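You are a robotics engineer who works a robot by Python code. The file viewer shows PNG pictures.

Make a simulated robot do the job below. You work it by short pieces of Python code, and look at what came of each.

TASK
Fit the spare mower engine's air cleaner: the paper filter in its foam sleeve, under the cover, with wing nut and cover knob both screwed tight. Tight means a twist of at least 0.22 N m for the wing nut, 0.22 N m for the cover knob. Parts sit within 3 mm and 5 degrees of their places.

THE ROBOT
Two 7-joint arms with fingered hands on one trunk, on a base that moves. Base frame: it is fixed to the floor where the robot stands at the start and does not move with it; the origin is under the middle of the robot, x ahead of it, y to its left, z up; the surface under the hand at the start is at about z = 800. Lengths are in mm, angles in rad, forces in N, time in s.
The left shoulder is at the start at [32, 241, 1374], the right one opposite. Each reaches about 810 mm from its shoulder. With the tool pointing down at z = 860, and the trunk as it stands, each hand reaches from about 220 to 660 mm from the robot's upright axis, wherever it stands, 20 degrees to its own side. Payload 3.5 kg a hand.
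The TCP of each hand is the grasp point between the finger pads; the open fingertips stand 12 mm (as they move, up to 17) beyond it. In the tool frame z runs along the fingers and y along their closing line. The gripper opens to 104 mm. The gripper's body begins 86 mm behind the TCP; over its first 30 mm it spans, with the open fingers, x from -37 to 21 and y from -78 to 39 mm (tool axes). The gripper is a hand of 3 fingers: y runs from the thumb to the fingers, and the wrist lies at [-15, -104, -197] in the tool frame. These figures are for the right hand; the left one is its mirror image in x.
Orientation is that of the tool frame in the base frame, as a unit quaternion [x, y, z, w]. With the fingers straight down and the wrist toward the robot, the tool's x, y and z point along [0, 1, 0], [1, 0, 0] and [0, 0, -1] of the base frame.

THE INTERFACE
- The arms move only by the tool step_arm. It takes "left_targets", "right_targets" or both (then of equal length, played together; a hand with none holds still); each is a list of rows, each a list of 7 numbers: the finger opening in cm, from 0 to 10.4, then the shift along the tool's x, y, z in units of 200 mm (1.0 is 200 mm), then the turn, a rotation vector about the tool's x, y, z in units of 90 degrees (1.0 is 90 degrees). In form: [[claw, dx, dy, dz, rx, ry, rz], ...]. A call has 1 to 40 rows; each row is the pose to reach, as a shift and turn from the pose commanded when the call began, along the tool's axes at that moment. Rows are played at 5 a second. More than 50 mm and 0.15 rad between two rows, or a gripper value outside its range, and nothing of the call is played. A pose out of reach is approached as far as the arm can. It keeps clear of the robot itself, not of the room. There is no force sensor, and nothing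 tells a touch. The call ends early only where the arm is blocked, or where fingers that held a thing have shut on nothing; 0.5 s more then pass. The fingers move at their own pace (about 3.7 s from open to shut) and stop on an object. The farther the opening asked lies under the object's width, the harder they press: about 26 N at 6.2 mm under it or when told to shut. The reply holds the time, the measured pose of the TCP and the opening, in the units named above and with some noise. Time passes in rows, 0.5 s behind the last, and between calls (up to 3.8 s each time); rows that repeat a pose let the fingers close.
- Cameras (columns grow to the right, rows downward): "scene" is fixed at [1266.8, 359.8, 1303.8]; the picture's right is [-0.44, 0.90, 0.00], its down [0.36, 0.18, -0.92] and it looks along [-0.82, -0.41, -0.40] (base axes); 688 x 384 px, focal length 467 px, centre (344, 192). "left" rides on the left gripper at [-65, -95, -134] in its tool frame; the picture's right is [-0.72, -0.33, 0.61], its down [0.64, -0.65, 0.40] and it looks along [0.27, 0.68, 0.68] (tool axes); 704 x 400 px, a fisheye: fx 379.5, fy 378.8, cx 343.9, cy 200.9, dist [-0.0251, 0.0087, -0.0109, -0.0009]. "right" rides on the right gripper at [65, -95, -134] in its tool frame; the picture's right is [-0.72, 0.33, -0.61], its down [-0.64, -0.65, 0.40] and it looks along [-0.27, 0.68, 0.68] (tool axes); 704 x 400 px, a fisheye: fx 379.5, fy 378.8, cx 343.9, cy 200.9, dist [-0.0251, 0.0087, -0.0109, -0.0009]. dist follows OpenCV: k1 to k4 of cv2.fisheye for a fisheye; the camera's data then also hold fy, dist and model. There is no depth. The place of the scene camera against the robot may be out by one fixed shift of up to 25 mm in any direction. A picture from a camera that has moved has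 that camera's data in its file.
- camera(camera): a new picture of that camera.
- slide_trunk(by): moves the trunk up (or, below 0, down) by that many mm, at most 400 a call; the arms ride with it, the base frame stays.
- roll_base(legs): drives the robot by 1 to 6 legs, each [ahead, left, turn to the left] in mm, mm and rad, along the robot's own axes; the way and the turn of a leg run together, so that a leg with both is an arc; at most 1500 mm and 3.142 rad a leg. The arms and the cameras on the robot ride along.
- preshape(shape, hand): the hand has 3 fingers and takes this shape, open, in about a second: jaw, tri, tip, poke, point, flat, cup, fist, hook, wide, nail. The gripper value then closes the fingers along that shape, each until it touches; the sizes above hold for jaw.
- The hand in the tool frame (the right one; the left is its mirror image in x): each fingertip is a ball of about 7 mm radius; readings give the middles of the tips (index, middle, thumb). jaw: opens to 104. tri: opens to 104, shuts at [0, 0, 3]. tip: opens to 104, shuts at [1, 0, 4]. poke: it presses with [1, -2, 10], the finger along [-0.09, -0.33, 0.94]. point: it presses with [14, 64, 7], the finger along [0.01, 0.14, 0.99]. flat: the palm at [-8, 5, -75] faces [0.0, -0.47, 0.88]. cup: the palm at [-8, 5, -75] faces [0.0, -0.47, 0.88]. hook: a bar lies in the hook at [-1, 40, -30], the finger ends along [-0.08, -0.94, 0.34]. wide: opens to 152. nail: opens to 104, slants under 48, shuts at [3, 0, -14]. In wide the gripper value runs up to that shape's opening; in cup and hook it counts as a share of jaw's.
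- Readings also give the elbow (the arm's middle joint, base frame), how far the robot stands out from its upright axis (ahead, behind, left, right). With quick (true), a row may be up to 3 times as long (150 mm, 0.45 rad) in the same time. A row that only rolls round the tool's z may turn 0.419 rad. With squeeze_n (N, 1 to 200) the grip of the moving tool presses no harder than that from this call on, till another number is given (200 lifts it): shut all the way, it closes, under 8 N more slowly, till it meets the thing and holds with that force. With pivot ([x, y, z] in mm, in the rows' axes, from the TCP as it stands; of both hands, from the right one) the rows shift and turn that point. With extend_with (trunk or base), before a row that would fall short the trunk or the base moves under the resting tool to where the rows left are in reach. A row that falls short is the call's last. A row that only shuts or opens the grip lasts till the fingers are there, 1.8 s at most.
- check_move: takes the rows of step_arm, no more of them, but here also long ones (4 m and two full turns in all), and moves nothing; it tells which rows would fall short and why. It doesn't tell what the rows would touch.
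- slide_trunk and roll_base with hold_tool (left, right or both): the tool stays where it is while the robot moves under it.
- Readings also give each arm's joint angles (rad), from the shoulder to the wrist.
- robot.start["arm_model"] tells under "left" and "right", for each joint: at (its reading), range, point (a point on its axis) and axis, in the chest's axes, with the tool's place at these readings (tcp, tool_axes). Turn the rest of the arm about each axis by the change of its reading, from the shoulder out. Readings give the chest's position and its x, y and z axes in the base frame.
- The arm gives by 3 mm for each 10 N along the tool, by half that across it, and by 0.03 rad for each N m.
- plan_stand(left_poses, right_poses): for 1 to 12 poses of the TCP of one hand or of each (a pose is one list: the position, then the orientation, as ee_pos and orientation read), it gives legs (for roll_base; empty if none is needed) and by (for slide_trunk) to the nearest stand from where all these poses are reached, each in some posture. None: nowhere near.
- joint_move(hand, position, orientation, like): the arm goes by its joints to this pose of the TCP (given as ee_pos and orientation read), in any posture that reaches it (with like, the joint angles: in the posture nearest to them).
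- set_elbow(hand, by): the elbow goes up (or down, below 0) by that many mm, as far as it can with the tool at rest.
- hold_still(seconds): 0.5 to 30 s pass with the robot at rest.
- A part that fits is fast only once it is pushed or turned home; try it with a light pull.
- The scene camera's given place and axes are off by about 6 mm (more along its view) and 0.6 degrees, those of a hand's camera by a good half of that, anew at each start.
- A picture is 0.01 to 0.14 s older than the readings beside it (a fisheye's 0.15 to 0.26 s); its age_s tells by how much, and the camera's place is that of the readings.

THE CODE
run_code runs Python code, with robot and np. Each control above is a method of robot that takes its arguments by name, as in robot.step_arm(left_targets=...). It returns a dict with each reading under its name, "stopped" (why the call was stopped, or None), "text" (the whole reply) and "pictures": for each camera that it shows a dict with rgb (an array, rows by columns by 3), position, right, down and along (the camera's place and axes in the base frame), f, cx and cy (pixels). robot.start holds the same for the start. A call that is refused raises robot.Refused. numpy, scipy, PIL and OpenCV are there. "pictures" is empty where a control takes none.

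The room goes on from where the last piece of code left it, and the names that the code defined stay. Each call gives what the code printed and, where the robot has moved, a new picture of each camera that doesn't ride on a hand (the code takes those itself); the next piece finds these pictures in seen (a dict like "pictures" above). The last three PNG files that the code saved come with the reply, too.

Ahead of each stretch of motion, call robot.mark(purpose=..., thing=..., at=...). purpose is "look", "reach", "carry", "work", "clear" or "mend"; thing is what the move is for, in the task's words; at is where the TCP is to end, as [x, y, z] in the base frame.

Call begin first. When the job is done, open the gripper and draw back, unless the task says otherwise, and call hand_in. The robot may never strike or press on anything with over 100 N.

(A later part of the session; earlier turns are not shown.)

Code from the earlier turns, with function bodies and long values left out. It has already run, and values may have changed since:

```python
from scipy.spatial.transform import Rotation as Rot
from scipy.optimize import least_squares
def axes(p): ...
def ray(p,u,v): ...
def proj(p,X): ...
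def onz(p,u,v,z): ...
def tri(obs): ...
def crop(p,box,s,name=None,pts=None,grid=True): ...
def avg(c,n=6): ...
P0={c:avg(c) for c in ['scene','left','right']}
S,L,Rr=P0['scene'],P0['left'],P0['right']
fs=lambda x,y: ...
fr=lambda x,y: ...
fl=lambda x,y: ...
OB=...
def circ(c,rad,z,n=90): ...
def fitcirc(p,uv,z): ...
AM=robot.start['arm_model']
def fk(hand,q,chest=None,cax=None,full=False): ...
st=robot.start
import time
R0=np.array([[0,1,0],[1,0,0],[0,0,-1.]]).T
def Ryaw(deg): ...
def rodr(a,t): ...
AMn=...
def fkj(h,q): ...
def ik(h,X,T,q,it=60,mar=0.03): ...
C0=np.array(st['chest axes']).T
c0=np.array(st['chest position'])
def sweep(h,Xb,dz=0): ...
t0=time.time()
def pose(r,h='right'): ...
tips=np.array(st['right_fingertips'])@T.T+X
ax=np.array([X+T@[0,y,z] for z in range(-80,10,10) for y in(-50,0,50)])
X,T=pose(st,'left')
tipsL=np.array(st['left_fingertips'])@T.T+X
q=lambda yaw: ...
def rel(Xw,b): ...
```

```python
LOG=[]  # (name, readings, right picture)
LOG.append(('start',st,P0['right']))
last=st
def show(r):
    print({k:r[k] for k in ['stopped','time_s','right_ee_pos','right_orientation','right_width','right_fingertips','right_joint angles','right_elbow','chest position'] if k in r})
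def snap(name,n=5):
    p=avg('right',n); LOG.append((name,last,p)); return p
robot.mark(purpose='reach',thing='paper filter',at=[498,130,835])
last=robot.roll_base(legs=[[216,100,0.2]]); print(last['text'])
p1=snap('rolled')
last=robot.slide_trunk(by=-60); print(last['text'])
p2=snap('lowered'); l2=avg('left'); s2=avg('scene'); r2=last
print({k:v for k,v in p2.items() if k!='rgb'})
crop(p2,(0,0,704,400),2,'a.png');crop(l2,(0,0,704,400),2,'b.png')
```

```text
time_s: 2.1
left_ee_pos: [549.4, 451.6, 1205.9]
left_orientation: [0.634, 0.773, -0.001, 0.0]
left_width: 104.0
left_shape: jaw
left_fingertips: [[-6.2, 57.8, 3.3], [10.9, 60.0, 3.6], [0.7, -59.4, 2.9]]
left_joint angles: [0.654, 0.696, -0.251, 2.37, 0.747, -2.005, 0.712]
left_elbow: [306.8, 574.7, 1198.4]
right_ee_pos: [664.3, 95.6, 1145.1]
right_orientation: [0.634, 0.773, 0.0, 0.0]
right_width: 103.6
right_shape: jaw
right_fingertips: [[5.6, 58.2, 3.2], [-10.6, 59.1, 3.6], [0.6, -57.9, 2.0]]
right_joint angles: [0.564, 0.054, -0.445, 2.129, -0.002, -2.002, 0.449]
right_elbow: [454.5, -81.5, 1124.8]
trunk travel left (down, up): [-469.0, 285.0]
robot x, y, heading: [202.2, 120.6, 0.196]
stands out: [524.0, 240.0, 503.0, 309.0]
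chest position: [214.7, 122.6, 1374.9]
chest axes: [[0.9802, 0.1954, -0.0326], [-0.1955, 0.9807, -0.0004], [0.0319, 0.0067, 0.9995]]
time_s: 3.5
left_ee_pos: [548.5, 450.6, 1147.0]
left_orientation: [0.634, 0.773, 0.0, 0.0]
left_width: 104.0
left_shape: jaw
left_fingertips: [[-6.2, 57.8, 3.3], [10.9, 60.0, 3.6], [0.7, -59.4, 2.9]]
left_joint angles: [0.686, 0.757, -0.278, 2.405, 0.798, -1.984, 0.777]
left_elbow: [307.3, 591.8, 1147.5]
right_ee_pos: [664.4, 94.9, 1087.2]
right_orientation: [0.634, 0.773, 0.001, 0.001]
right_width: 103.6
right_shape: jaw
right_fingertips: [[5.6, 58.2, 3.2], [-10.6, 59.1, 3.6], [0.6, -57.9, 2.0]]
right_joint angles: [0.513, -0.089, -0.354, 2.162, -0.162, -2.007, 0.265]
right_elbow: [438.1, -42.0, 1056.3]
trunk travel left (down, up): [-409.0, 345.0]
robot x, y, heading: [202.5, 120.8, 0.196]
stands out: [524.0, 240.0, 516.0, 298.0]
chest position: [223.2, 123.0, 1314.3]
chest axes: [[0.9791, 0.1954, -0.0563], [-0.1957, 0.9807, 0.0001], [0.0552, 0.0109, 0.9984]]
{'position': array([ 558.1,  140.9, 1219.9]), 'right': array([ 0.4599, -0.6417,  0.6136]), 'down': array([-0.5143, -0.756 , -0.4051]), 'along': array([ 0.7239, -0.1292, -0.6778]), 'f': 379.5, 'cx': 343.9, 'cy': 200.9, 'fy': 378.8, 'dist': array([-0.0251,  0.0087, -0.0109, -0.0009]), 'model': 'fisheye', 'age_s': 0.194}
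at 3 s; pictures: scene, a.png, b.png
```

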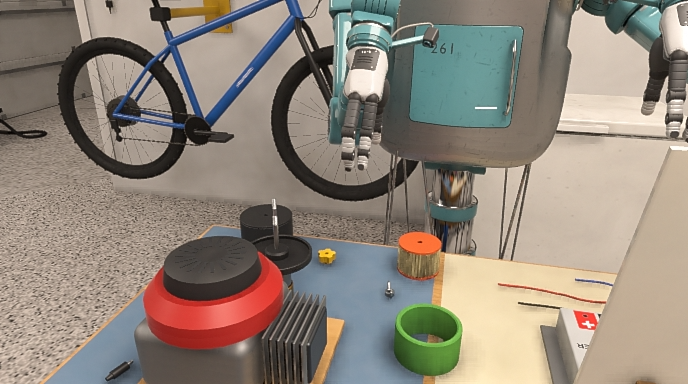

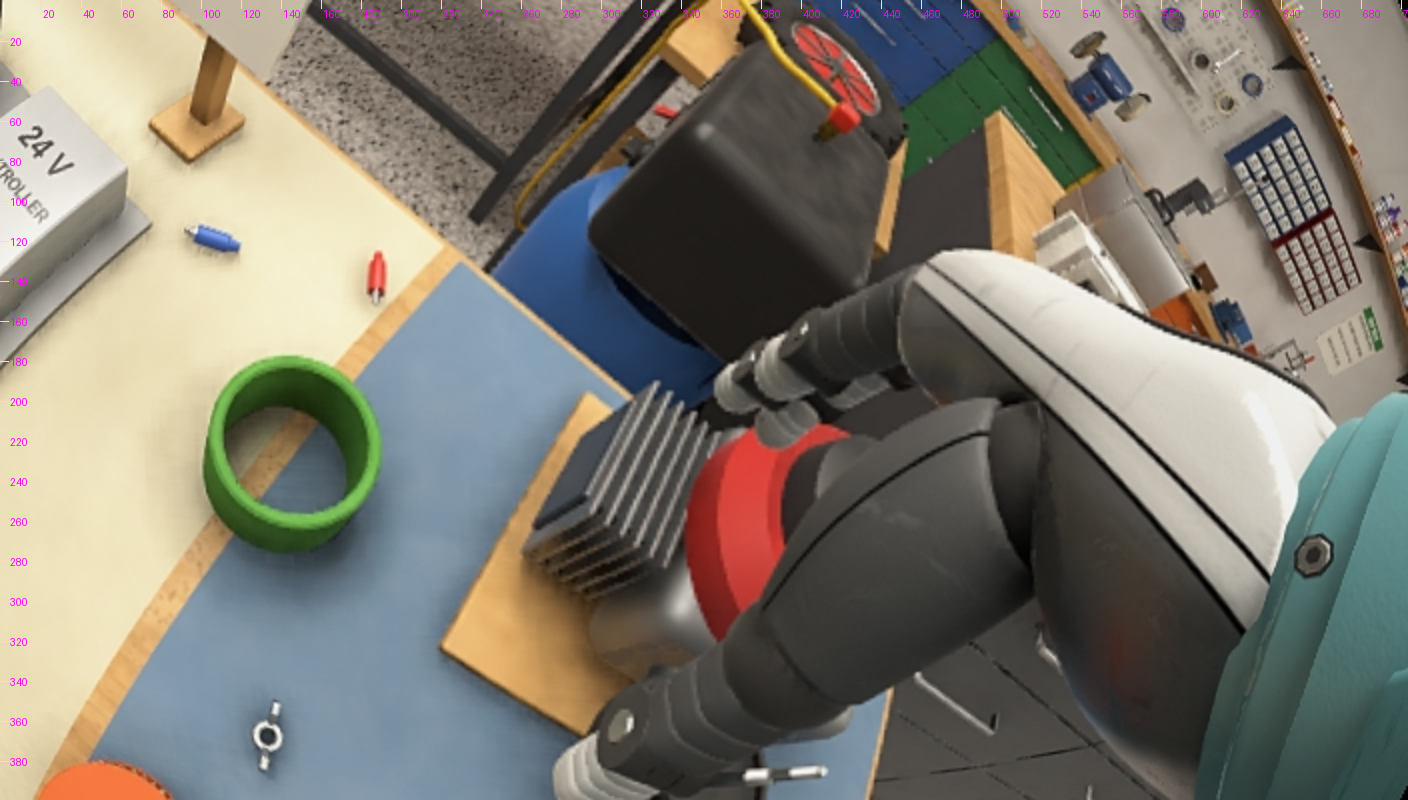

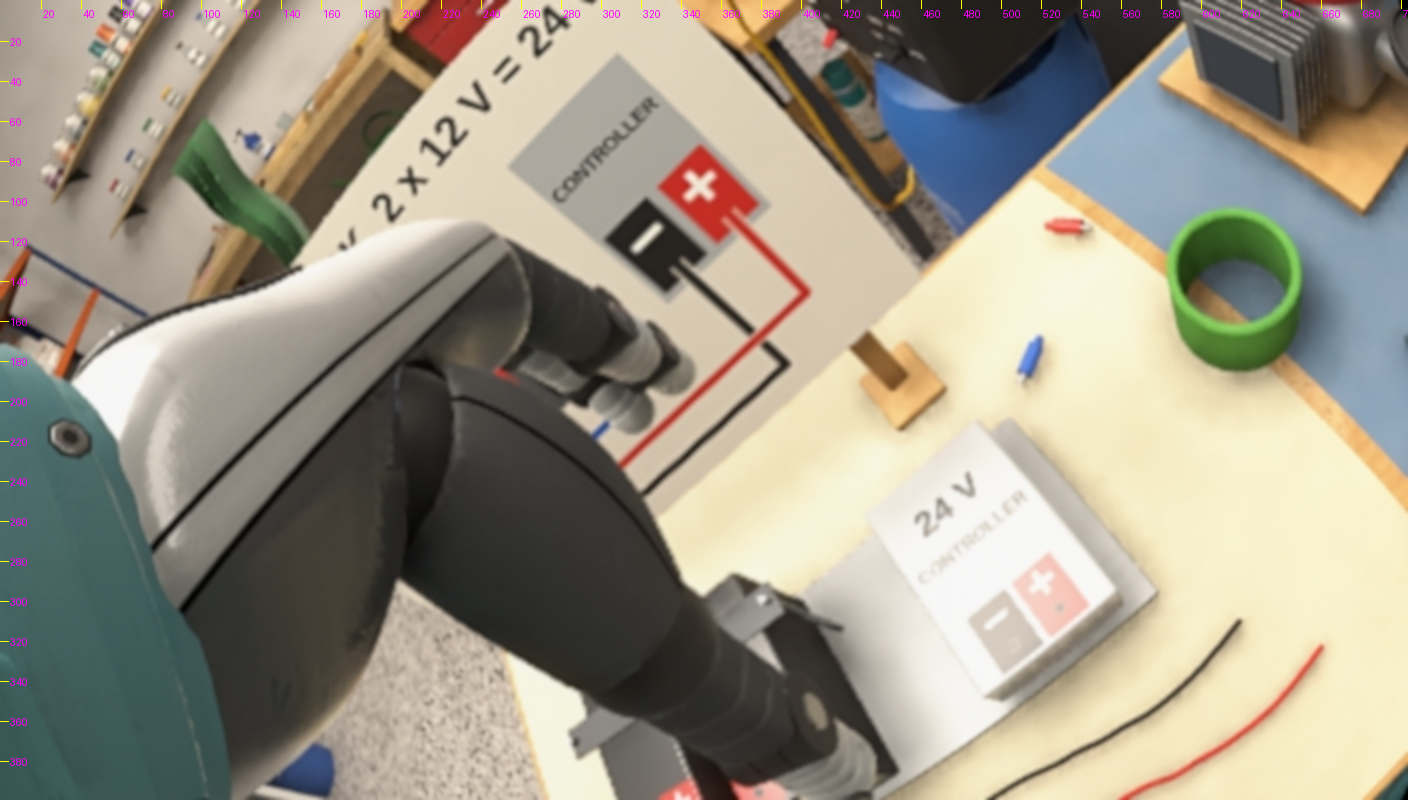

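```python
def mount():
    ts=[];Rs=[]
    for n,r,p in LOG:
        X,T=pose(r); ts.append(T.T@(p['position']-X)); Rs.append(T.T@axes(p))
    Rm=Rot.from_matrix(Rs).mean()
    return np.mean(ts,0),Rm.as_matrix(),np.array(ts),(Rot.from_matrix(Rs)*Rm.inv()).as_rotvec()
Mt,MR,ts,rs=mount(); print(Mt,ts,rs)
def toolcam(p):
    T=axes(p)@MR.T; return p['position']-T@Mt,T
def ypr(T): return Rot.from_matrix(T@R0.T).as_euler('zyx',degrees=True).round(2)  # yaw, then tilt about base y, base x
Xc,Tc=toolcam(p2); print(Xc,ypr(Tc)); Wc=104.
Tc=Ryaw(np.degrees(0.1965))
def rows_for(poses):
    out=[]
    for X,T,w in poses:
        out.append([w/10,*(Tc.T@(X-Xc)/200),*(Rot.from_matrix(Tc.T@T).as_rotvec()/(np.pi/2))])
    return [[float(v) for v in r] for r in out]
def plan(wps,v=40,w=0.13,ease=True,blend=0):
    # wps: list of (X,T,width); dense polyline, optional corner rounding, eased timing
    pts=[(Xc,Tc,Wc)]+[(np.array(a,float),b,c) for a,b,c in wps]
    cost=[max(np.linalg.norm(b[0]-a[0])/v,np.linalg.norm(Rot.from_matrix(a[1].T@b[1]).as_rotvec())/w,1e-3) for a,b in zip(pts,pts[1:])]
    cum=np.r_[0,np.cumsum(cost)]; tot=cum[-1]
    def at(s):
        s=min(max(s,0),tot); i=min(np.searchsorted(cum,s,side='right')-1,len(cost)-1); f=(s-cum[i])/cost[i]; a,b=pts[i],pts[i+1]
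        return a[0]+f*(b[0]-a[0]),a[1]@Rot.from_rotvec(f*Rot.from_matrix(a[1].T@b[1]).as_rotvec()).as_matrix(),b[2]
    n=int(np.ceil(tot-1e-6)); sp=np.ones(max(n,1))
    if ease and tot>1.5:
        n=int(np.ceil(tot+1.1)); sp=np.ones(n); sp[0]=.5; sp[-1]=.4
    ss=np.cumsum(sp)/sp.sum()*tot; out=[]
    for s in ss:
        X,T,ww=at(s)
        if blend:
            h=min(blend,s,tot-s); X=np.mean([at(s+d)[0] for d in np.linspace(-h,h,11)],0)
        out.append((X,T,ww))
    return out
def play(poses,check=True,**kw):
    global Xc,Tc,Wc,last
    rows=rows_for(poses)
    if check:
        c=robot.check_move(right_targets=rows); 
        if 'short' in c['text'] and 'no row' not in c['text'].lower(): print('CHECK',c['text']); return None
    last=robot.step_arm(right_targets=rows,**kw)
    Xc,Tc,Wc=poses[-1]
    if last['stopped']: print('STOPPED',last['text'])
    return last
def status(p=None):
    p=p or robot.camera(camera='right')['pictures']['right']
    X,T=toolcam(p); print('t',last['time_s'],'cmd',Xc.round(1),ypr(Tc),'| cam-tool',X.round(1),ypr(T),'| ee',last['right_ee_pos'],'w',last['right_width'],last['right_fingertips'],'q',last['right_joint angles'])
ps=plan([([498,130,895],Ryaw(90),104)])
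print(len(ps),robot.check_move(right_targets=rows_for(ps)))
```

```text
[  65.45138317  -94.9921396  -134.2147338 ] [[  66.13768327  -96.07880736 -135.05824532]
 [  64.3425176   -94.02749826 -134.6       ]
 [  65.87394864  -94.87011317 -132.9859561 ]] [[-2.17677383e-03  4.41839299e-04 -1.61755880e-03]
 [ 9.09368039e-04 -5.08785752e-04  1.13718247e-03]
 [ 1.26740380e-03  6.69468282e-05  4.80374893e-04]]
[ 664.2502185    95.2633098  1085.84624759] [ 1.126e+01 -9.000e-02  1.000e-02]
12 {'stopped': None, 'text': 'every row is in reach\nright fingertips at the last pose, as now bent (base frame): [[492.0, 187.0, 892.0], [509.0, 188.0, 891.0], [498.0, 70.0, 893.0]]', 'every row is in reach': '', 'right fingertips at the last pose, as now bent (base frame)': [[492.0, 187.0, 892.0], [509.0, 188.0, 891.0], [498.0, 70.0, 893.0]], 'pictures': {}}
at 3 s; pictures: scene
```

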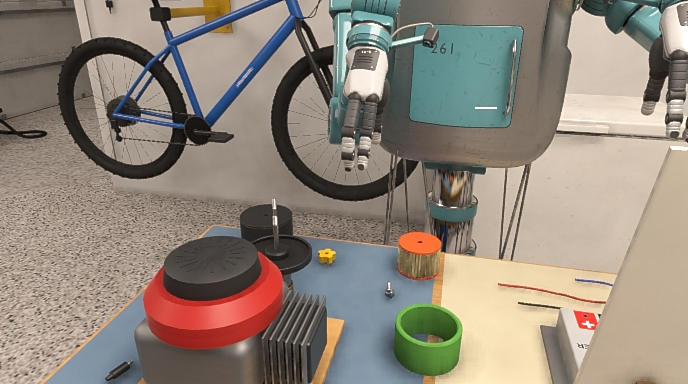

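```python
def play(poses,check=True,**kw):
    global Xc,Tc,Wc,last
    rows=rows_for(poses)
    if check:
        c=robot.check_move(right_targets=rows)
        if 'every row is in reach' not in c['text']: raise RuntimeError('CHECK '+c['text'])
    last=robot.step_arm(right_targets=rows,**kw)
    Xc,Tc,Wc=poses[-1]; Xc=np.array(Xc,float)
    if last['stopped']: print('STOPPED',last['text'])
    return last
play(ps); print(last['text'], last['pictures'].keys())
p3=snap('overfilter'); status(p3); s3=avg('scene'); r3=last
crop(p3,(0,0,704,400),2,'a.png')
```

```text
time_s: 6.2
left_ee_pos: [550.2, 450.6, 1147.3]
left_orientation: [0.634, 0.773, -0.001, 0.0]
left_width: 104.0
left_shape: jaw
left_fingertips: [[-6.2, 57.8, 3.3], [10.9, 60.0, 3.6], [0.7, -59.4, 2.9]]
left_joint angles: [0.684, 0.757, -0.278, 2.403, 0.796, -1.981, 0.775]
left_elbow: [308.1, 591.6, 1148.9]
right_ee_pos: [497.1, 128.6, 895.0]
right_orientation: [0.001, 1.0, -0.001, 0.0]
right_width: 103.6
right_shape: jaw
right_fingertips: [[5.6, 58.2, 3.2], [-10.6, 59.1, 3.6], [0.6, -57.9, 2.0]]
right_joint angles: [0.206, 0.471, -0.749, 2.089, 0.754, -1.262, -0.485]
right_elbow: [373.1, -217.1, 1041.7]
right joints allow a turn about the tool's z of: [1.047, -3.665]
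trunk travel left (down, up): [-409.0, 345.0]
robot x, y, heading: [202.6, 120.8, 0.196]
stands out: [481.0, 240.0, 516.0, 433.0]
chest position: [224.0, 124.7, 1315.1]
chest axes: [[0.9791, 0.1953, -0.0569], [-0.1957, 0.9807, 0.0], [0.0558, 0.0111, 0.9984]] dict_keys([])
t 6.2 cmd [498. 130. 895.] [90.  0. -0.] | cam-tool [499.1 130.1 893.7] [ 8.987e+01 -1.500e-01 -5.000e-02] | ee [497.1, 128.6, 895.0] w 103.6 [[5.6, 58.2, 3.2], [-10.6, 59.1, 3.6], [0.6, -57.9, 2.0]] q [0.206, 0.471, -0.749, 2.089, 0.754, -1.262, -0.485]
at 6 s; pictures: scene, a.png
```

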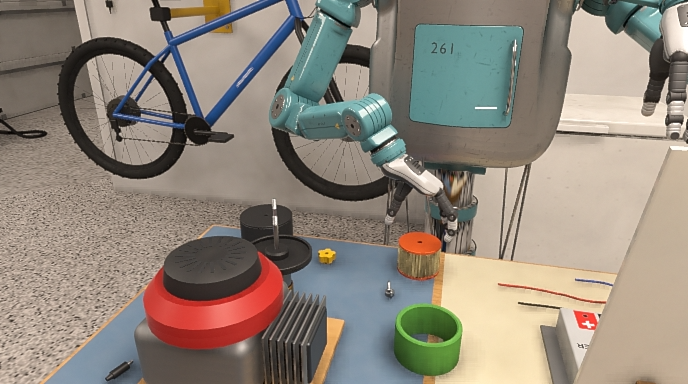

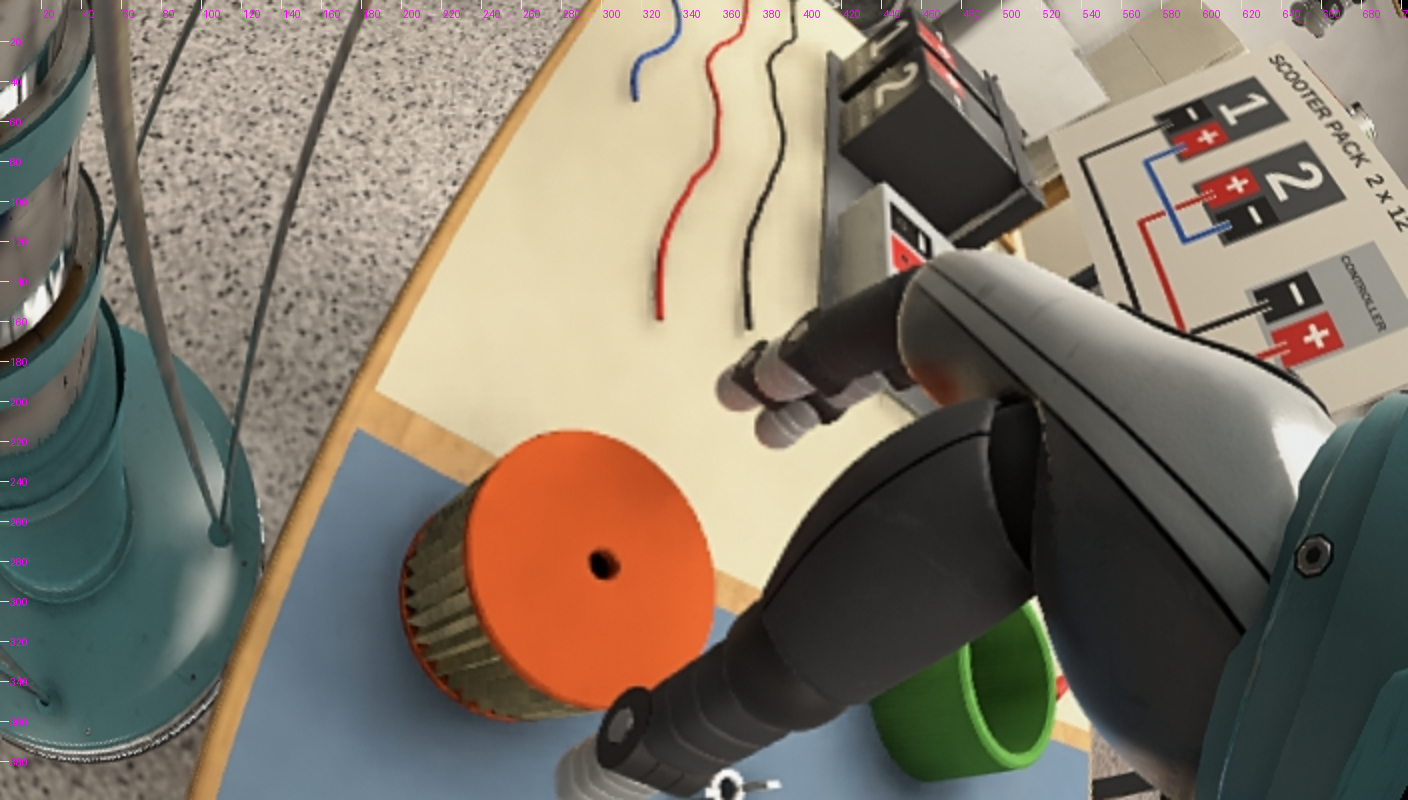

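```python
crop(p2,(0,30,430,400),3,'a.png');crop(p3,(150,130,560,400),4,'b.png');crop(p1,(0,30,430,400),3,'c.png')
```

```text
at 6 s; pictures: a.png, b.png, c.png
```

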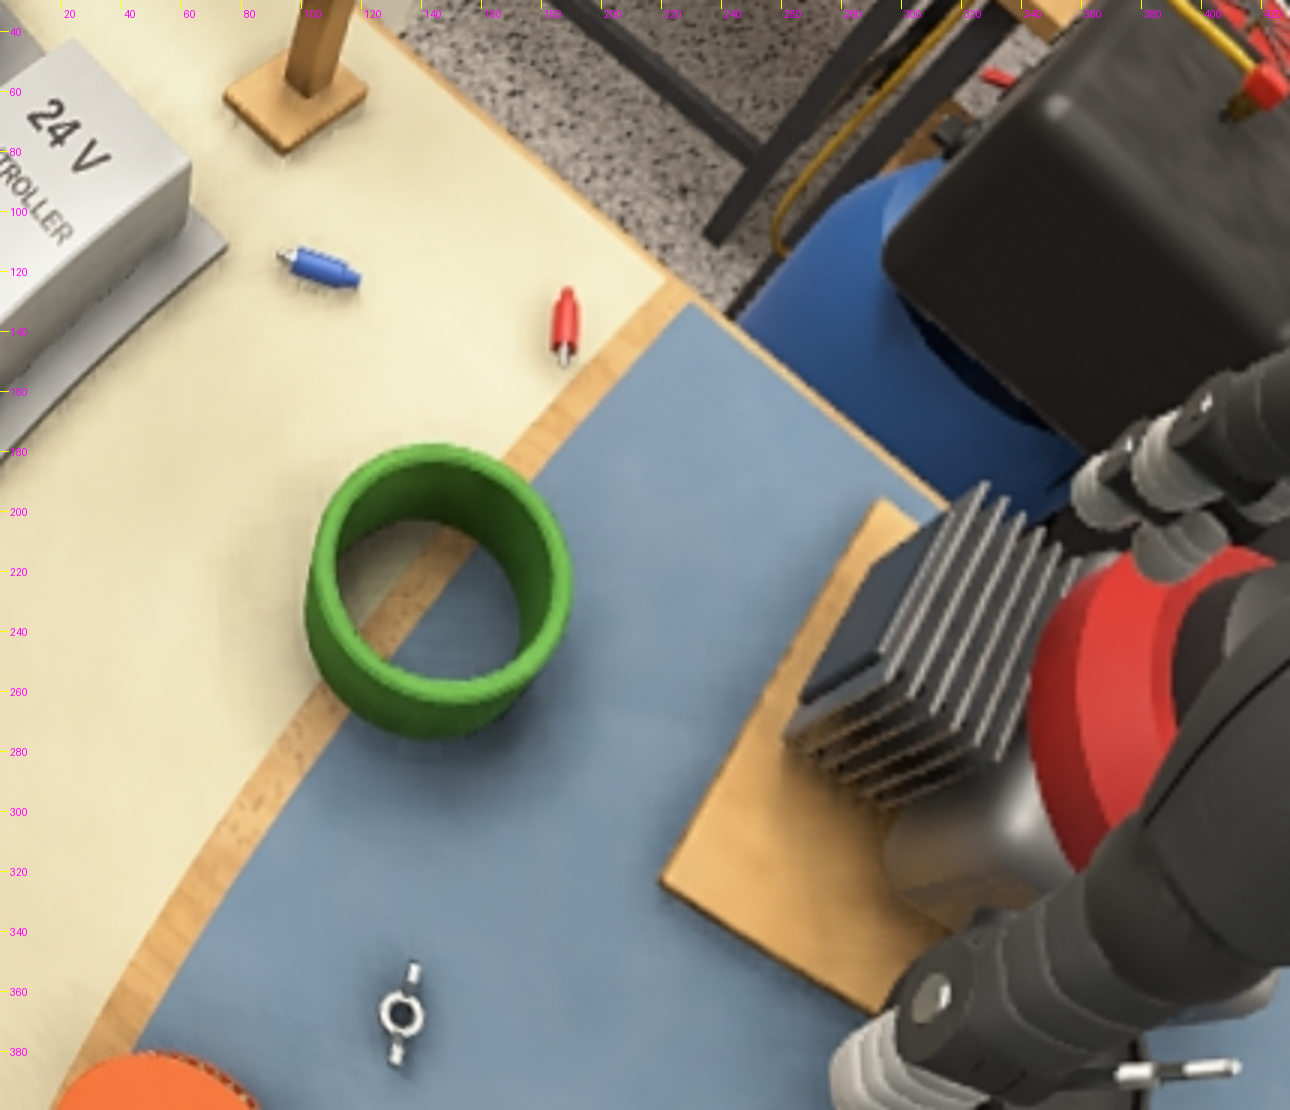

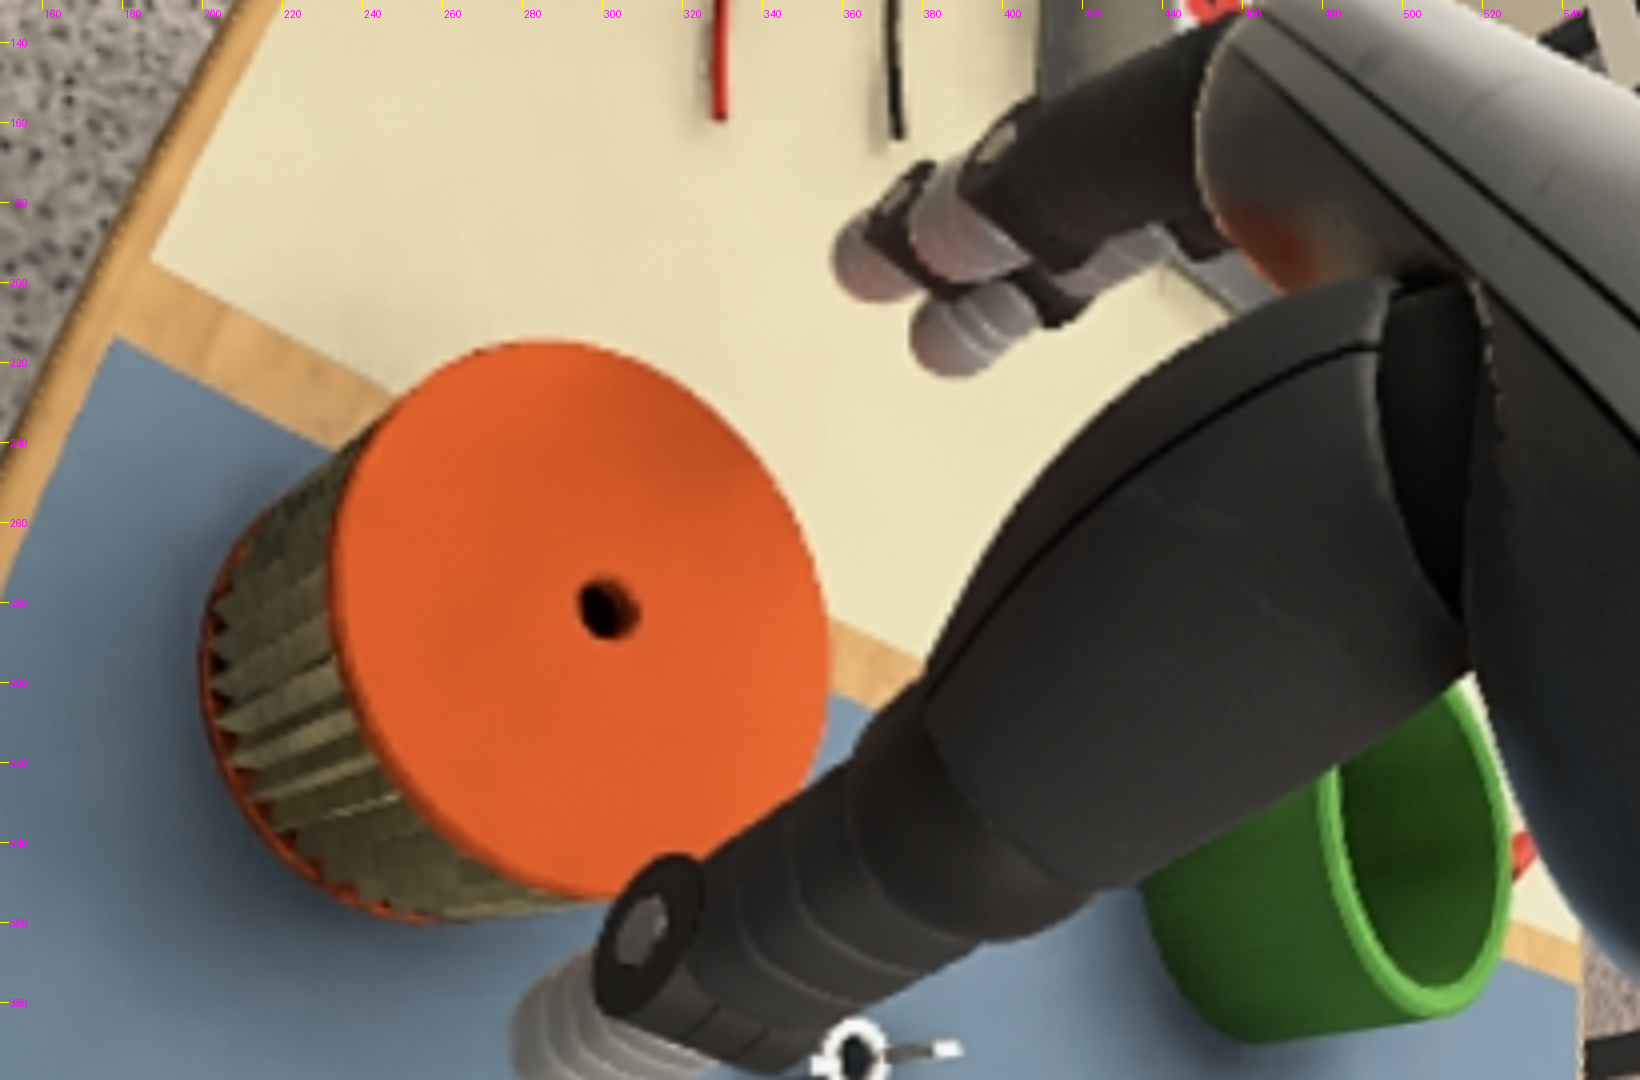

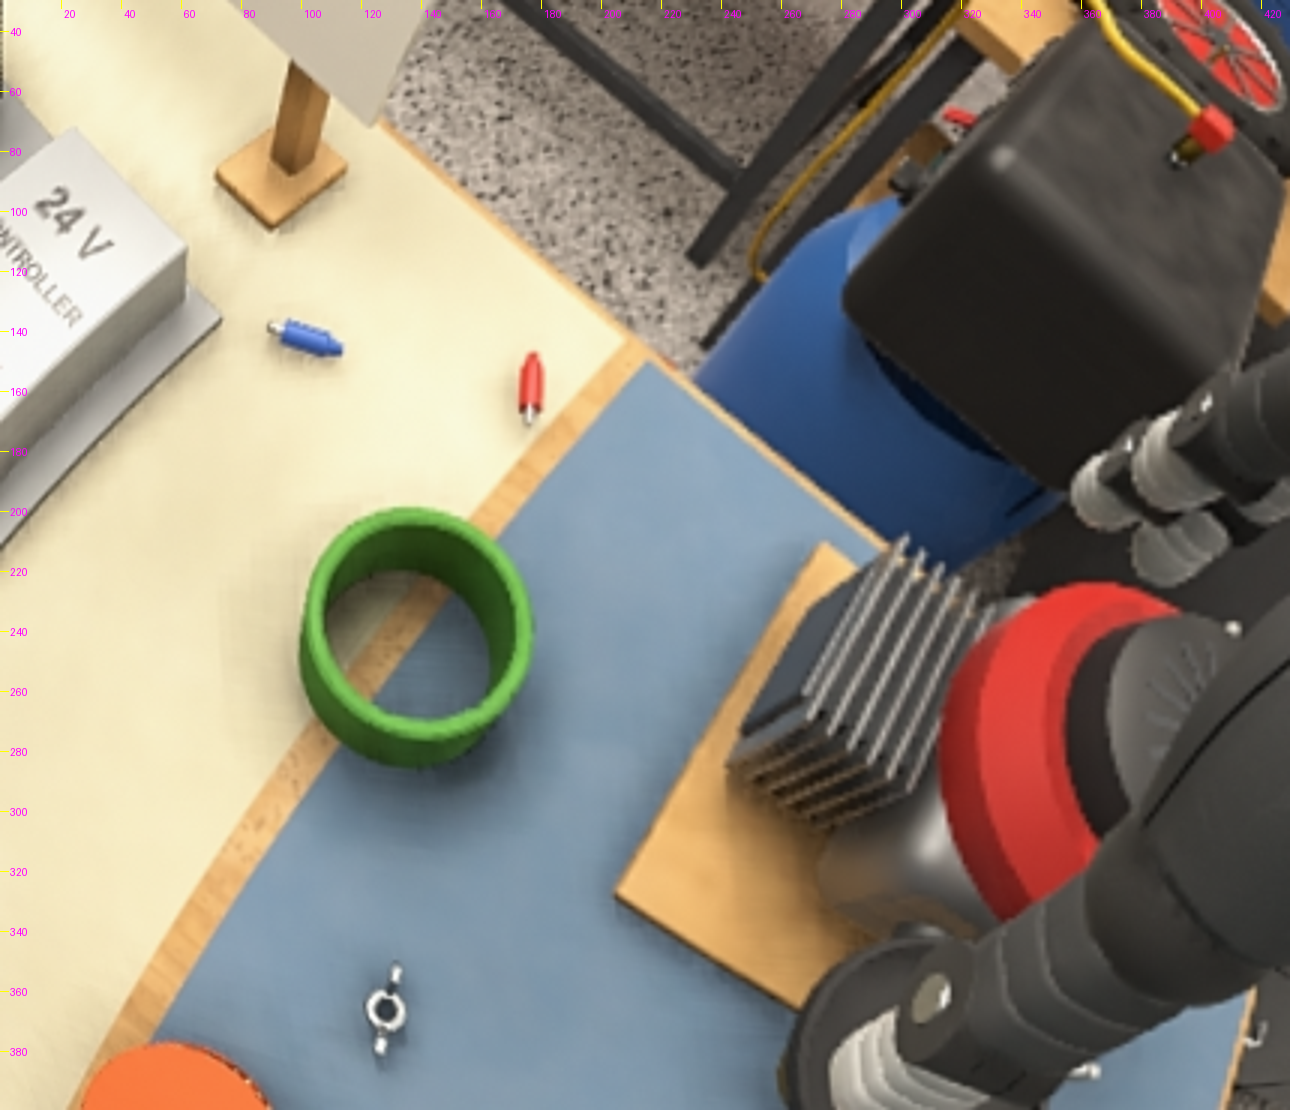

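```python
def F(x0,y0,s): return lambda x,y:(x0+x/s-.5,y0+y/s-.5)
f2=F(0,30,3); f3=F(150,130,4); fw=F(0,0,2)
V={'S':('scene',S),'R0':('right',Rr),'R1':('right',p1),'R2':('right',p2),'R3':('right',p3),'L0':('left',L),'L2':('left',l2)}
OBS={k:{'S':s,'R0':r,'L0':l} for k,(s,r,l) in OB.items()}
OBS['filter']['R3']=f3(608,608)
OBS['nut'].update(R1=f2(386,1010),R2=f2(402,1014),R3=f3(854,1057))
OBS['board'].update(R1=f2(615,893),R2=f2(661,880))
OBS['studtop'].update(R2=f2(1236,1067))
OBS['studtop']['S']=fs(269,99)
OBS['bluefar']=dict(R0=fr(714,22),R1=f2(649,360),R2=f2(692,302),L2=fw(1043,165),L0=fw(765,279))
OBS['creamfar']=dict(R1=f2(625,340),R2=f2(666,280))
OBS['bluenear']=dict(R0=fr(36,857),R3=f3(114,336),L0=fw(1175,577))
OBS['creamnear']=dict(R3=f3(150,260),L0=fw(1160,597))
OBS['redwire']=dict(R3=f3(719,119),L0=fw(976,622),L2=fw(1322,647),S=fw(997,569))
OBS['blackwire']=dict(R3=f3(898,138),L0=fw(905,610),L2=fw(1240,620),S=fw(1037,606))
OBS['plate']=dict(R0=fr(33,214),R1=f2(222,319),R2=f2(228,247),L0=fw(842,598),L2=fw(1157,593),S=fw(1081,651))
OBS['boardfar']=dict(R1=f2(822,541),R2=f2(881,499),L0=fl(106,379),L2=fw(1158,80))
def corr(p,d):
    q=dict(p); A=axes(p); A2=A@Rot.from_rotvec(d[3:6]).as_matrix(); q['position']=p['position']+A@d[:3]
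    q['right'],q['down'],q['along']=A2.T; return q
CAL={c:np.zeros(6) for c in ['scene','left','right']}
def ba(OBS,pv=(0.15,0.0003),verbose=True):
    names=list(OBS); vs=list(V); cams=['scene','left','right']
    X0=np.array([tri([(V[v][1],*uv) for v,uv in OBS[n].items()])[0] for n in names])
    def un(x): return {c:x[6*i:6*i+6] for i,c in enumerate(cams)},x[18:18+6*len(vs)].reshape(-1,6),x[18+6*len(vs):].reshape(-1,3)
    def res(x,det=False):
        c,dv,X=un(x); out=[];D={}
        for j,v in enumerate(vs):
            p=corr(V[v][1],c[V[v][0]]+dv[j]); idx=[i for i,n in enumerate(names) if v in OBS[n]]
            if not idx: continue
            e=proj(p,X[idx])-np.array([OBS[names[i]][v] for i in idx]); out.append(e.ravel()/(0.35 if V[v][0]!='left' else .5))
            for i,ee in zip(idx,e): D.setdefault(names[i],{})[v]=ee.round(1).tolist()
        if det: return D
        out+=[c['scene']/np.r_[[15]*3,[.01]*3],c['left']/np.r_[[3]*3,[.006]*3],c['right']/np.r_[[3]*3,[.006]*3],(dv/np.r_[[pv[0]]*3,[pv[1]]*3]).ravel()]
        return np.concatenate(out)
    s=least_squares(res,np.r_[np.zeros(18+6*len(vs)),X0.ravel()],loss='soft_l1',f_scale=2,x_scale='jac')
    c,dv,X=un(s.x); sd=np.sqrt(np.diag(np.linalg.inv(s.jac.T@s.jac))); cs,_,Xs=un(sd); D=res(s.x,True)
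    print('cost',s.cost,'dof',len(s.fun)-len(s.x))
    for k in c: print(k,c[k][:3].round(1),np.degrees(c[k][3:]).round(2),'sd',cs[k][:3].round(1),np.degrees(cs[k][3:]).round(2))
    if verbose:
        for n,x,e in zip(names,X,Xs):
            if not n.startswith('_'): print(n,x.round(1),e.round(1),D[n])
    return c,dict(zip(names,X)),dict(zip(vs,dv))
CAL,PT,DV=ba(OBS)
_=ba(OBS,pv=(0.7,0.002),verbose=False)
```

```text
cost 1931.6079195791842 dof 71
scene [ 3.6 -3.6 21.5] [-0.21 -0.28  0.24] sd [3.4 5.5 2.4] [0.34 0.23 0.16]
left [-4.7 -2.2  5.8] [-0.2   0.44  0.29] sd [2.2 2.  2.1] [0.15 0.16 0.15]
right [-4.2 -0.6 -2.4] [ 0.12 -0.44 -0.02] sd [1.9 1.3 2. ] [0.12 0.15 0.09]
filter [493.7 133.8 858.2] [0.5 0.7 2.9] {'S': [-0.5, 0.0], 'R0': [0.4, -0.1], 'R3': [-0.0, -0.2], 'L0': [0.0, 0.7]}
cover [ 571.6 -159.1  885.4] [0.8 0.7 3.1] {'S': [0.2, 0.2], 'R0': [-0.1, -0.1], 'L0': [0.4, -0.7]}
knob [549.8 -35.4 819.2] [0.7 0.6 3. ] {'S': [0.2, 0.1], 'R0': [0.0, -0.1], 'L0': [0.3, -0.3]}
nut [595.6 115.5 808.2] [0.5 0.6 2.9] {'S': [0.6, -0.8], 'R0': [-0.1, 0.5], 'R1': [-0.3, -0.1], 'R2': [0.4, -1.1], 'R3': [-0.0, 0.4], 'L0': [0.5, 0.6]}
studtop [706.2 -40.6 999.3] [0.7 0.6 2.9] {'S': [-0.3, -0.4], 'R0': [0.0, -0.0], 'R2': [-0.3, -0.3], 'L0': [1.0, -0.1]}
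studbase [708.2 -40.4 911.4] [0.9 0.7 2.9] {'S': [-0.1, -0.0], 'R0': [-0.2, 0.1], 'L0': [-0.2, -0.5]}
board [704.8  81.2 808. ] [0.6 0.6 3. ] {'S': [0.4, 0.3], 'R0': [0.2, -0.3], 'R1': [-0.2, 0.7], 'R2': [0.3, -0.0], 'L0': [-0.3, 0.1]}
bluefar [914.4 264.9 797.9] [1.6 0.9 3.4] {'R0': [0.0, 0.1], 'R1': [-0.1, -0.1], 'R2': [0.3, -0.2], 'L0': [0.2, 0.8], 'L2': [0.5, 0.0]}
creamfar [913.  282.5 794.4] [ 7.7  3.1 10.1] {'R1': [-0.2, -0.1], 'R2': [0.2, 0.1]}
bluenear [417.3 148.3 801.1] [0.5 0.9 3.2] {'R0': [0.4, -0.2], 'R3': [-0.0, -0.1], 'L0': [0.3, 0.5]}
creamnear [413.6 164.5 799.9] [0.5 0.9 3.2] {'R3': [0.1, 0.0], 'L0': [0.5, 0.3]}
redwire [485.  283.5 803.1] [0.6 0.9 2.9] {'S': [-0.3, -0.3], 'R3': [-0.1, -0.1], 'L0': [-0.0, 0.8], 'L2': [-1.1, -1.0]}
blackwire [526.8 323.9 803.1] [0.6 0.9 2.9] {'S': [-0.3, -0.0], 'R3': [0.1, -0.1], 'L0': [0.7, 0.9], 'L2': [-0.6, -0.3]}
plate [573.5 364.6 802.8] [1.4 1.1 3.2] {'S': [0.2, 0.8], 'R0': [1.7, -1.6], 'R1': [-76.8, 78.4], 'R2': [-86.9, 82.6], 'L0': [-1.4, -1.3], 'L2': [-2.3, -3.3]}
boardfar [917.5 130.6 806.7] [2.3 0.9 4. ] {'R1': [0.1, 0.5], 'R2': [-0.0, -0.3], 'L0': [0.0, 0.4], 'L2': [-0.2, -0.3]}
cost 1887.808721750625 dof 71
scene [ 1.2 -4.6 18.7] [-0.28 -0.16  0.43] sd [4.4 5.9 3.7] [0.37 0.29 0.25]
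left [-4.6 -5.1  4.6] [-0.16  0.28  0.55] sd [2.4 2.5 2.4] [0.22 0.21 0.23]
right [-5.7  1.8 -3.3] [ 0.41 -0.14 -0.28] sd [2.2 1.6 2.2] [0.18 0.21 0.2 ]
at 6 s; pictures: none, as the robot has not moved
```

```python
OBS['plate2']=dict(R1=OBS['plate'].pop('R1'),R2=OBS['plate'].pop('R2'),R0=fw(137,20))
Mt,MR,ts,rs=mount(); print(Mt)
TIPOBS=[(np.array([5.6,58.2,3.2]),f3(879,256)),(np.array([-10.6,59.1,3.6]),f3(956,332)),(np.array([0.6,-57.9,2.0]),f3(580,1035))]
PT0=dict(position=Mt,right=MR[:,0],down=MR[:,1],along=MR[:,2],**{k:Rr[k] for k in['f','fy','cx','cy','dist','model']})
print([ (proj(PT0,a)[0]-b).round(1) for a,b in TIPOBS],[ (proj(corr(PT0,CAL['right']),a)[0]-b).round(1) for a,b in TIPOBS])
FLAT=['bluefar','creamfar','bluenear','creamnear']
def ba(OBS,pv=(0.15,0.0003),verbose=True,tipw=1/1.5):
    names=list(OBS); vs=list(V); cams=['scene','left','right']
    X0=np.array([tri([(V[v][1],*uv) for v,uv in OBS[n].items()])[0] for n in names])
    IDX={v:[i for i,n in enumerate(names) if v in OBS[n]] for v in vs}; UV={v:np.array([OBS[names[i]][v] for i in IDX[v]]) for v in vs}
    def un(x): return {c:x[6*i:6*i+6] for i,c in enumerate(cams)},x[18:18+6*len(vs)].reshape(-1,6),x[18+6*len(vs):].reshape(-1,3)
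    def res(x,det=False):
        c,dv,X=un(x); out=[];D={}
        for j,v in enumerate(vs):
            idx=IDX[v]
            if not idx: continue
            p=corr(V[v][1],c[V[v][0]]+dv[j])
            e=proj(p,X[idx])-UV[v]; out.append(e.ravel()/(0.35 if V[v][0]!='left' else .6))
            if det:
              for i,ee in zip(idx,e): D.setdefault(names[i],{})[v]=ee.round(1).tolist()
        if det: return D
        out+=[c['scene']/np.r_[[15]*3,[.01]*3],c['left']/np.r_[[3]*3,[.006]*3],c['right']/np.r_[[3]*3,[.006]*3],(dv/np.r_[[pv[0]]*3,[pv[1]]*3]).ravel()]
        pc=corr(PT0,c['right']); out+=[(proj(pc,a)[0]-b)*tipw for a,b in TIPOBS]
        z=X[[names.index(n) for n in FLAT],2]; out.append((z-z.mean())/.3)
        out.append((X[names.index('studtop'),:2]-X[names.index('studbase'),:2])/.3)
        return np.concatenate(out)
    s=least_squares(res,np.r_[np.zeros(18+6*len(vs)),X0.ravel()],loss='soft_l1',f_scale=2,x_scale='jac')
    c,dv,X=un(s.x); sd=np.sqrt(np.diag(np.linalg.inv(s.jac.T@s.jac))); cs,_,Xs=un(sd); D=res(s.x,True)
    print('cost',s.cost,'dof',len(s.fun)-len(s.x),'tips',[ (proj(corr(PT0,c['right']),a)[0]-b).round(1) for a,b in TIPOBS])
    for k in c: print(k,c[k][:3].round(1),np.degrees(c[k][3:]).round(2),'sd',cs[k][:3].round(1),np.degrees(cs[k][3:]).round(2))
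    if verbose:
        for n,x,e in zip(names,X,Xs):
            if not n.startswith('_'): print(n,x.round(1),e.round(1),D[n] if verbose>1 else '')
    return c,dict(zip(names,X)),dict(zip(vs,dv))
CAL,PT,DV=ba(OBS,verbose=2)
_=ba(OBS,pv=(0.7,0.002),verbose=1)
```

```text
[  65.04183907  -94.6424113  -133.81435205]
[array([-10.1,  -3.7]), array([-9.5, -5.2]), array([-14.3,  -3.6])] [array([-0.1, -1.7]), array([ 0. , -3.5]), array([-0.5, -3.9])]
cost 48.956353673727904 dof 82 tips [array([-0.1,  0.7]), array([-0.1, -1.1]), array([-0., -2.])]
scene [ 4.1 -6.1 26.1] [-0.31 -0.34 -0.08] sd [3.3 4.5 1.9] [0.32 0.22 0.15]
left [-2.8  0.3  4.1] [-0.1   0.29 -0.  ] sd [1.6 1.7 1.2] [0.14 0.16 0.13]
right [-4.4 -2.3 -3.4] [ 0.03 -0.38 -0.13] sd [0.6 0.6 0.9] [0.1  0.11 0.07]
filter [492.4 133.5 860.2] [0.5 0.6 1.1] {'S': [-0.1, -0.0], 'R0': [0.2, 0.2], 'R3': [0.1, -0.1], 'L0': [-0.1, 0.4]}
cover [ 571.5 -158.8  886.1] [0.8 0.6 1.5] {'S': [0.0, 0.1], 'R0': [-0.1, -0.0], 'L0': [0.3, -0.4]}
knob [549.2 -35.2 820.6] [0.7 0.6 1.4] {'S': [0.2, 0.1], 'R0': [0.1, -0.0], 'L0': [0.3, -0.2]}
nut [595.  115.8 809.5] [0.5 0.5 1. ] {'S': [0.7, -0.1], 'R0': [-0.2, 0.3], 'R1': [-0.4, 0.3], 'R2': [0.3, -0.5], 'R3': [0.1, 0.5], 'L0': [0.1, 0.5]}
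studtop [ 706.7  -40.  1000. ] [0.6 0.5 1.1] {'S': [-0.5, -0.2], 'R0': [0.3, -0.1], 'R2': [-0.5, -0.3], 'L0': [0.4, -0.2]}
studbase [706.9 -39.9 912.8] [0.7 0.5 1.2] {'S': [0.0, -0.3], 'R0': [-0.3, 0.3], 'L0': [0.0, -0.3]}
board [704.1  81.8 810.2] [0.6 0.6 1.3] {'S': [0.3, 0.5], 'R0': [0.2, -1.0], 'R1': [-0.3, 0.8], 'R2': [0.2, 0.2], 'L0': [-0.6, -0.1]}
bluefar [911.5 264.5 801.5] [1.2 0.8 1.4] {'R0': [0.1, -0.8], 'R1': [-0.3, 0.0], 'R2': [0.1, -0.0], 'L0': [0.4, 0.3], 'L2': [0.8, -0.3]}
creamfar [907.6 281.  801.6] [1.2 0.9 1.4] {'R1': [-0.2, -0.0], 'R2': [0.2, 0.0]}
bluenear [416.4 148.5 801.7] [0.4 0.7 1.4] {'R0': [0.2, 0.1], 'R3': [0.0, 0.1], 'L0': [-0.3, 1.0]}
creamnear [412.6 164.1 801.6] [0.4 0.8 1.4] {'R3': [0.0, 0.1], 'L0': [0.1, 0.3]}
redwire [483.7 282.1 805.6] [0.5 0.8 1.1] {'S': [-0.3, -0.1], 'R3': [-0.1, -0.1], 'L0': [-0.2, 0.3], 'L2': [-0.7, -0.9]}
blackwire [525.1 322.4 805.6] [0.6 0.8 1.1] {'S': [-0.3, 0.2], 'R3': [0.1, -0.3], 'L0': [0.5, 0.4], 'L2': [-0.3, -0.3]}
plate [567.5 362.5 804.6] [0.7 0.8 1.2] {'S': [0.0, -0.1], 'R0': [-0.2, 0.2], 'L0': [0.0, 0.0], 'L2': [-0.4, -0.7]}
boardfar [916.4 131.2 809. ] [2.5 0.8 3. ] {'R1': [0.0, 0.4], 'R2': [-0.1, -0.3], 'L0': [0.1, 0.3], 'L2': [-0.3, -0.3]}
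plate2 [727.6 400.2 803.3] [1.2 1.5 2.5] {'R0': [0.6, 0.3], 'R1': [-0.5, 0.1], 'R2': [0.1, -0.3]}
cost 30.7082162078781 dof 82 tips [array([0., 1.]), array([ 0.1, -0.8]), array([-0.1, -1.5])]
scene [ 4.3 -4.2 24. ] [-0.23 -0.35 -0.19] sd [3.8 4.6 3.1] [0.33 0.26 0.21]
left [-3.   0.4  3.9] [-0.06  0.17  0.01] sd [1.8 1.9 1.5] [0.18 0.19 0.18]
right [-4.5 -1.7 -3. ] [ 0.23 -0.37 -0.13] sd [0.7 0.7 1.1] [0.15 0.16 0.14]
filter [493.1 134.  859.8] [0.9 0.9 1.6] 
cover [ 572.7 -158.5  885.4] [1.2 1.  2. ] 
knob [550.2 -34.7 820.1] [1.  0.9 2. ] 
nut [595.9 116.4 809.2] [1.  0.9 1.7] 
studtop [708.  -39.3 999.2] [1.2 0.9 1.5] 
studbase [708.3 -39.3 912.1] [1.2 0.9 1.7] 
board [705.2  82.8 809.6] [1.2 1.  1.8] 
bluefar [912.3 265.9 801.6] [2.1 1.6 1.9] 
creamfar [908.1 282.5 801.6] [2.2 1.7 1.9] 
bluenear [416.8 148.8 801.7] [0.9 1.1 1.9] 
creamnear [413.  164.6 801.6] [0.9 1.1 1.9] 
redwire [484.2 283.2 805.6] [1.1 1.3 1.7] 
blackwire [525.8 323.5 805.8] [1.2 1.4 1.7] 
plate [568.2 363.6 804.4] [1.3 1.5 1.8] 
boardfar [915.4 132.7 811.1] [3.3 1.5 3.6] 
plate2 [727.1 400.2 805. ] [1.9 2.3 3.1]
at 6 s; pictures: none, as the robot has not moved
```

```python
from scipy.ndimage import map_coordinates, gaussian_filter1d
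def C(v): return corr(V[v][1],CAL[V[v][0]]+DV.get(v,0))
def cr(p): return corr(p,CAL['right'])
def cs_(p): return corr(p,CAL['scene']+DV['S'])
def circ3(c,rad,tilt=(0,0),a=None,dz=0):
    if a is None: a=np.linspace(0,2*np.pi,90,endpoint=False)
    Rm=Rot.from_rotvec([tilt[0],tilt[1],0]).as_matrix()
    return np.array(c)+np.c_[rad*np.cos(a),rad*np.sin(a),np.full(len(a),dz)]@Rm.T
def edges(p,c,rad,a,tilt=(0,0),dz=0,win=3,thr=8):
    uv=proj(p,circ3(c,rad,tilt,a,dz)); t=proj(p,circ3(c,rad,tilt,a+1e-3,dz))-uv; t/=np.linalg.norm(t,axis=1)[:,None]; n=np.c_[t[:,1],-t[:,0]]
    s=np.arange(-win-1,win+1.01,.1); out=[]; H,W=p['rgb'].shape[:2]; img=p['rgb'].astype(float)
    for k in range(len(a)):
        q=uv[k]+s[:,None]*n[k]
        if q.min()<0 or q[:,0].max()>W-1 or q[:,1].max()>H-1: continue
        pr=np.mean([np.stack([map_coordinates(img[...,ch],[q[:,1]+o*t[k,1],q[:,0]+o*t[k,0]],order=1,mode='nearest') for ch in range(3)],1) for o in(-.7,0,.7)],0)
        g=np.linalg.norm(gaussian_filter1d(pr,5,axis=0,order=1,mode='nearest'),axis=1)*10; g2=g[10:-10]; i=g2.argmax()
        if g2[i]>thr and 0<i<len(g2)-1: out.append(q[i+10])
    return np.array(out).reshape(-1,2)
def cres(p,uv,c,rad,tilt=(0,0),dz=0):
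    # signed pixel distance of edge points from the projected circle
    Rm=Rot.from_rotvec([tilt[0],tilt[1],0]).as_matrix(); nrm=Rm[:,2]; cc=np.array(c)+nrm*dz
    o=p['position']; D=rays(p,uv); X=o+D*(((cc-o)@nrm)/(D@nrm))[:,None]; l=(X-cc)@Rm; a=np.arctan2(l[:,1],l[:,0])
    q=proj(p,circ3(c,rad,tilt,a,dz)); t=proj(p,circ3(c,rad,tilt,a+1e-3,dz))-q; t/=np.linalg.norm(t,axis=1)[:,None]
    return (uv-q)[:,0]*t[:,1]-(uv-q)[:,1]*t[:,0]
def rays(p,uv):
    x=(uv[:,0]-p['cx'])/p['f']; y=(uv[:,1]-p['cy'])/p.get('fy',p['f'])
    if p.get('model')=='fisheye':
        td=np.maximum(np.hypot(x,y),1e-9); k=p['dist']; t=td.copy()
        for _ in range(6): t-=(t*(1+k[0]*t**2+k[1]*t**4+k[2]*t**6+k[3]*t**8)-td)/(1+3*k[0]*t**2+5*k[1]*t**4+7*k[2]*t**6+9*k[3]*t**8)
        d=np.c_[np.sin(t)*x/td,np.sin(t)*y/td,np.cos(t)]
    else: d=np.c_[x,y,np.ones(len(x))]; d/=np.linalg.norm(d,axis=1)[:,None]
    return d@axes(p).T
def arc(p,c,a0,a1,n=40):
    # angles in degrees, relative to the direction from the circle centre toward the camera
    b=np.arctan2(p['position'][1]-c[1],p['position'][0]-c[0]); return b+np.radians(np.linspace(a0,a1,n))
def fitmulti(items,c,rad,fix=None,wins=(3,2),name=''):
    x=np.r_[c,rad].astype(float); fix=fix or {}
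    for k,v in fix.items(): x[k]=v
    for win in wins:
        E=[(p,edges(p,x[:3],x[3],arc(p,x,a0,a1),win=win)) for p,a0,a1 in items]
        s=least_squares(lambda y:np.concatenate([cres(p,e,y[:3],y[3]) for p,e in E if len(e)]+[np.array([(y[k]-v)*100 for k,v in fix.items()])]),x,loss='cauchy',f_scale=.3); x=s.x
    print(name,x.round(2),[(len(e),round(float(np.median(np.abs(cres(p,e,x[:3],x[3])))),2)) for p,e in E if len(e)]); return x
xf=fitmulti([(C('R3'),100,260),(C('R0'),100,260),(C('S'),90,270),(C('L0'),100,260)],[492.5,133.5,860],39.5,name='filter top')
xh=fitmulti([(C('R3'),0,360)],[492.5,133.5,860],4.3,fix={2:xf[2]},name='hole')
xb=fitmulti([(C('R3'),-70,70),(C('R0'),-70,70),(C('S'),-80,80)],[492.5,133.5,801],39.5,name='filter bottom',wins=(2,1.5))
xs=fitmulti([(C('R2'),100,260),(C('R1'),100,260),(C('R0'),90,270),(C('S'),90,270),(C('R3'),90,200)],[704,214,853],47.5,name='sleeve out')
xi=fitmulti([(C('R2'),0,360),(C('R1'),0,360),(C('R0'),0,360),(C('S'),0,360),(C('R3'),0,200)],xs[:3],40,name='sleeve in')
xsb=fitmulti([(C('R2'),-70,70),(C('R1'),-70,70),(C('R0'),-70,70),(C('S'),-70,70)],[*xs[:2],801],47.5,name='sleeve bottom')
xsb=fitmulti([(C('R2'),130,230),(C('R1'),130,230),(C('R0'),150,210),(C('S'),160,200)],[*xs[:2],801],39,name='sleeve bottom in',fix={0:xs[0],1:xs[1],2:801.3})
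xc=fitmulti([(C('R0'),0,360),(C('S'),90,270),(C('L0'),0,360)],PT['cover'],51,name='cover')
xp=fitmulti([(C('R0'),0,360),(C('S'),60,180),(C('L0'),0,360)],[707,-40,910],55.5,name='plate')
p=C('R3');crop(p,(180,200,380,380),6,'a.png',pts=np.vstack([proj(p,circ3(xf[:3],xf[3])),proj(p,circ3(xh[:3],xh[3])[::5]),proj(p,circ3([*xf[:2],801.3],xf[3]))]))
ax=np.array([[707,-40,z] for z in range(900,1011,10)])
p=C('S');crop(p,(225,190,325,290),12,'b.png',pts=np.vstack([proj(p,circ3(xp[:3],xp[3])),proj(p,ax),proj(p,circ3([707,-40,912.8],18)[::3])]))
p=C('R0');crop(p,(210,85,310,190),12,'c.png',pts=np.vstack([proj(p,circ3(xp[:3],xp[3])),proj(p,ax),proj(p,circ3([707,-40,912.8],18)[::3])]))
```

```text
filter top [492.17 132.96 859.56  39.76] [(35, 0.12), (40, 0.31), (40, 0.15), (40, 0.08)]
hole [492.57 133.45 859.56   4.32] [(40, 0.11)]
filter bottom [492.63 133.54 801.27  39.81] [(40, 0.14), (39, 0.3), (40, 0.11)]
sleeve out [704.01 216.58 853.61  47.73] [(40, 0.12), (39, 0.48), (38, 0.21), (39, 0.09), (33, 0.18)]
sleeve in [704.16 216.63 854.22  40.03] [(39, 0.24), (40, 0.53), (35, 0.34), (40, 0.21), (32, 0.42)]
sleeve bottom [704.37 216.74 803.45  47.86] [(40, 0.31), (40, 0.61), (40, 0.31), (40, 0.1)]
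sleeve bottom in [704.01 216.58 801.3   41.1 ] [(40, 0.32), (40, 0.38), (40, 0.54), (40, 0.19)]
cover [ 571.54 -158.87  886.4    51.23] [(38, 0.2), (38, 0.11), (39, 0.79)]
plate [703.89 -38.39 906.32  54.25] [(32, 0.7), (38, 0.37), (37, 0.18)]
at 6 s; pictures: a.png, b.png, c.png
```

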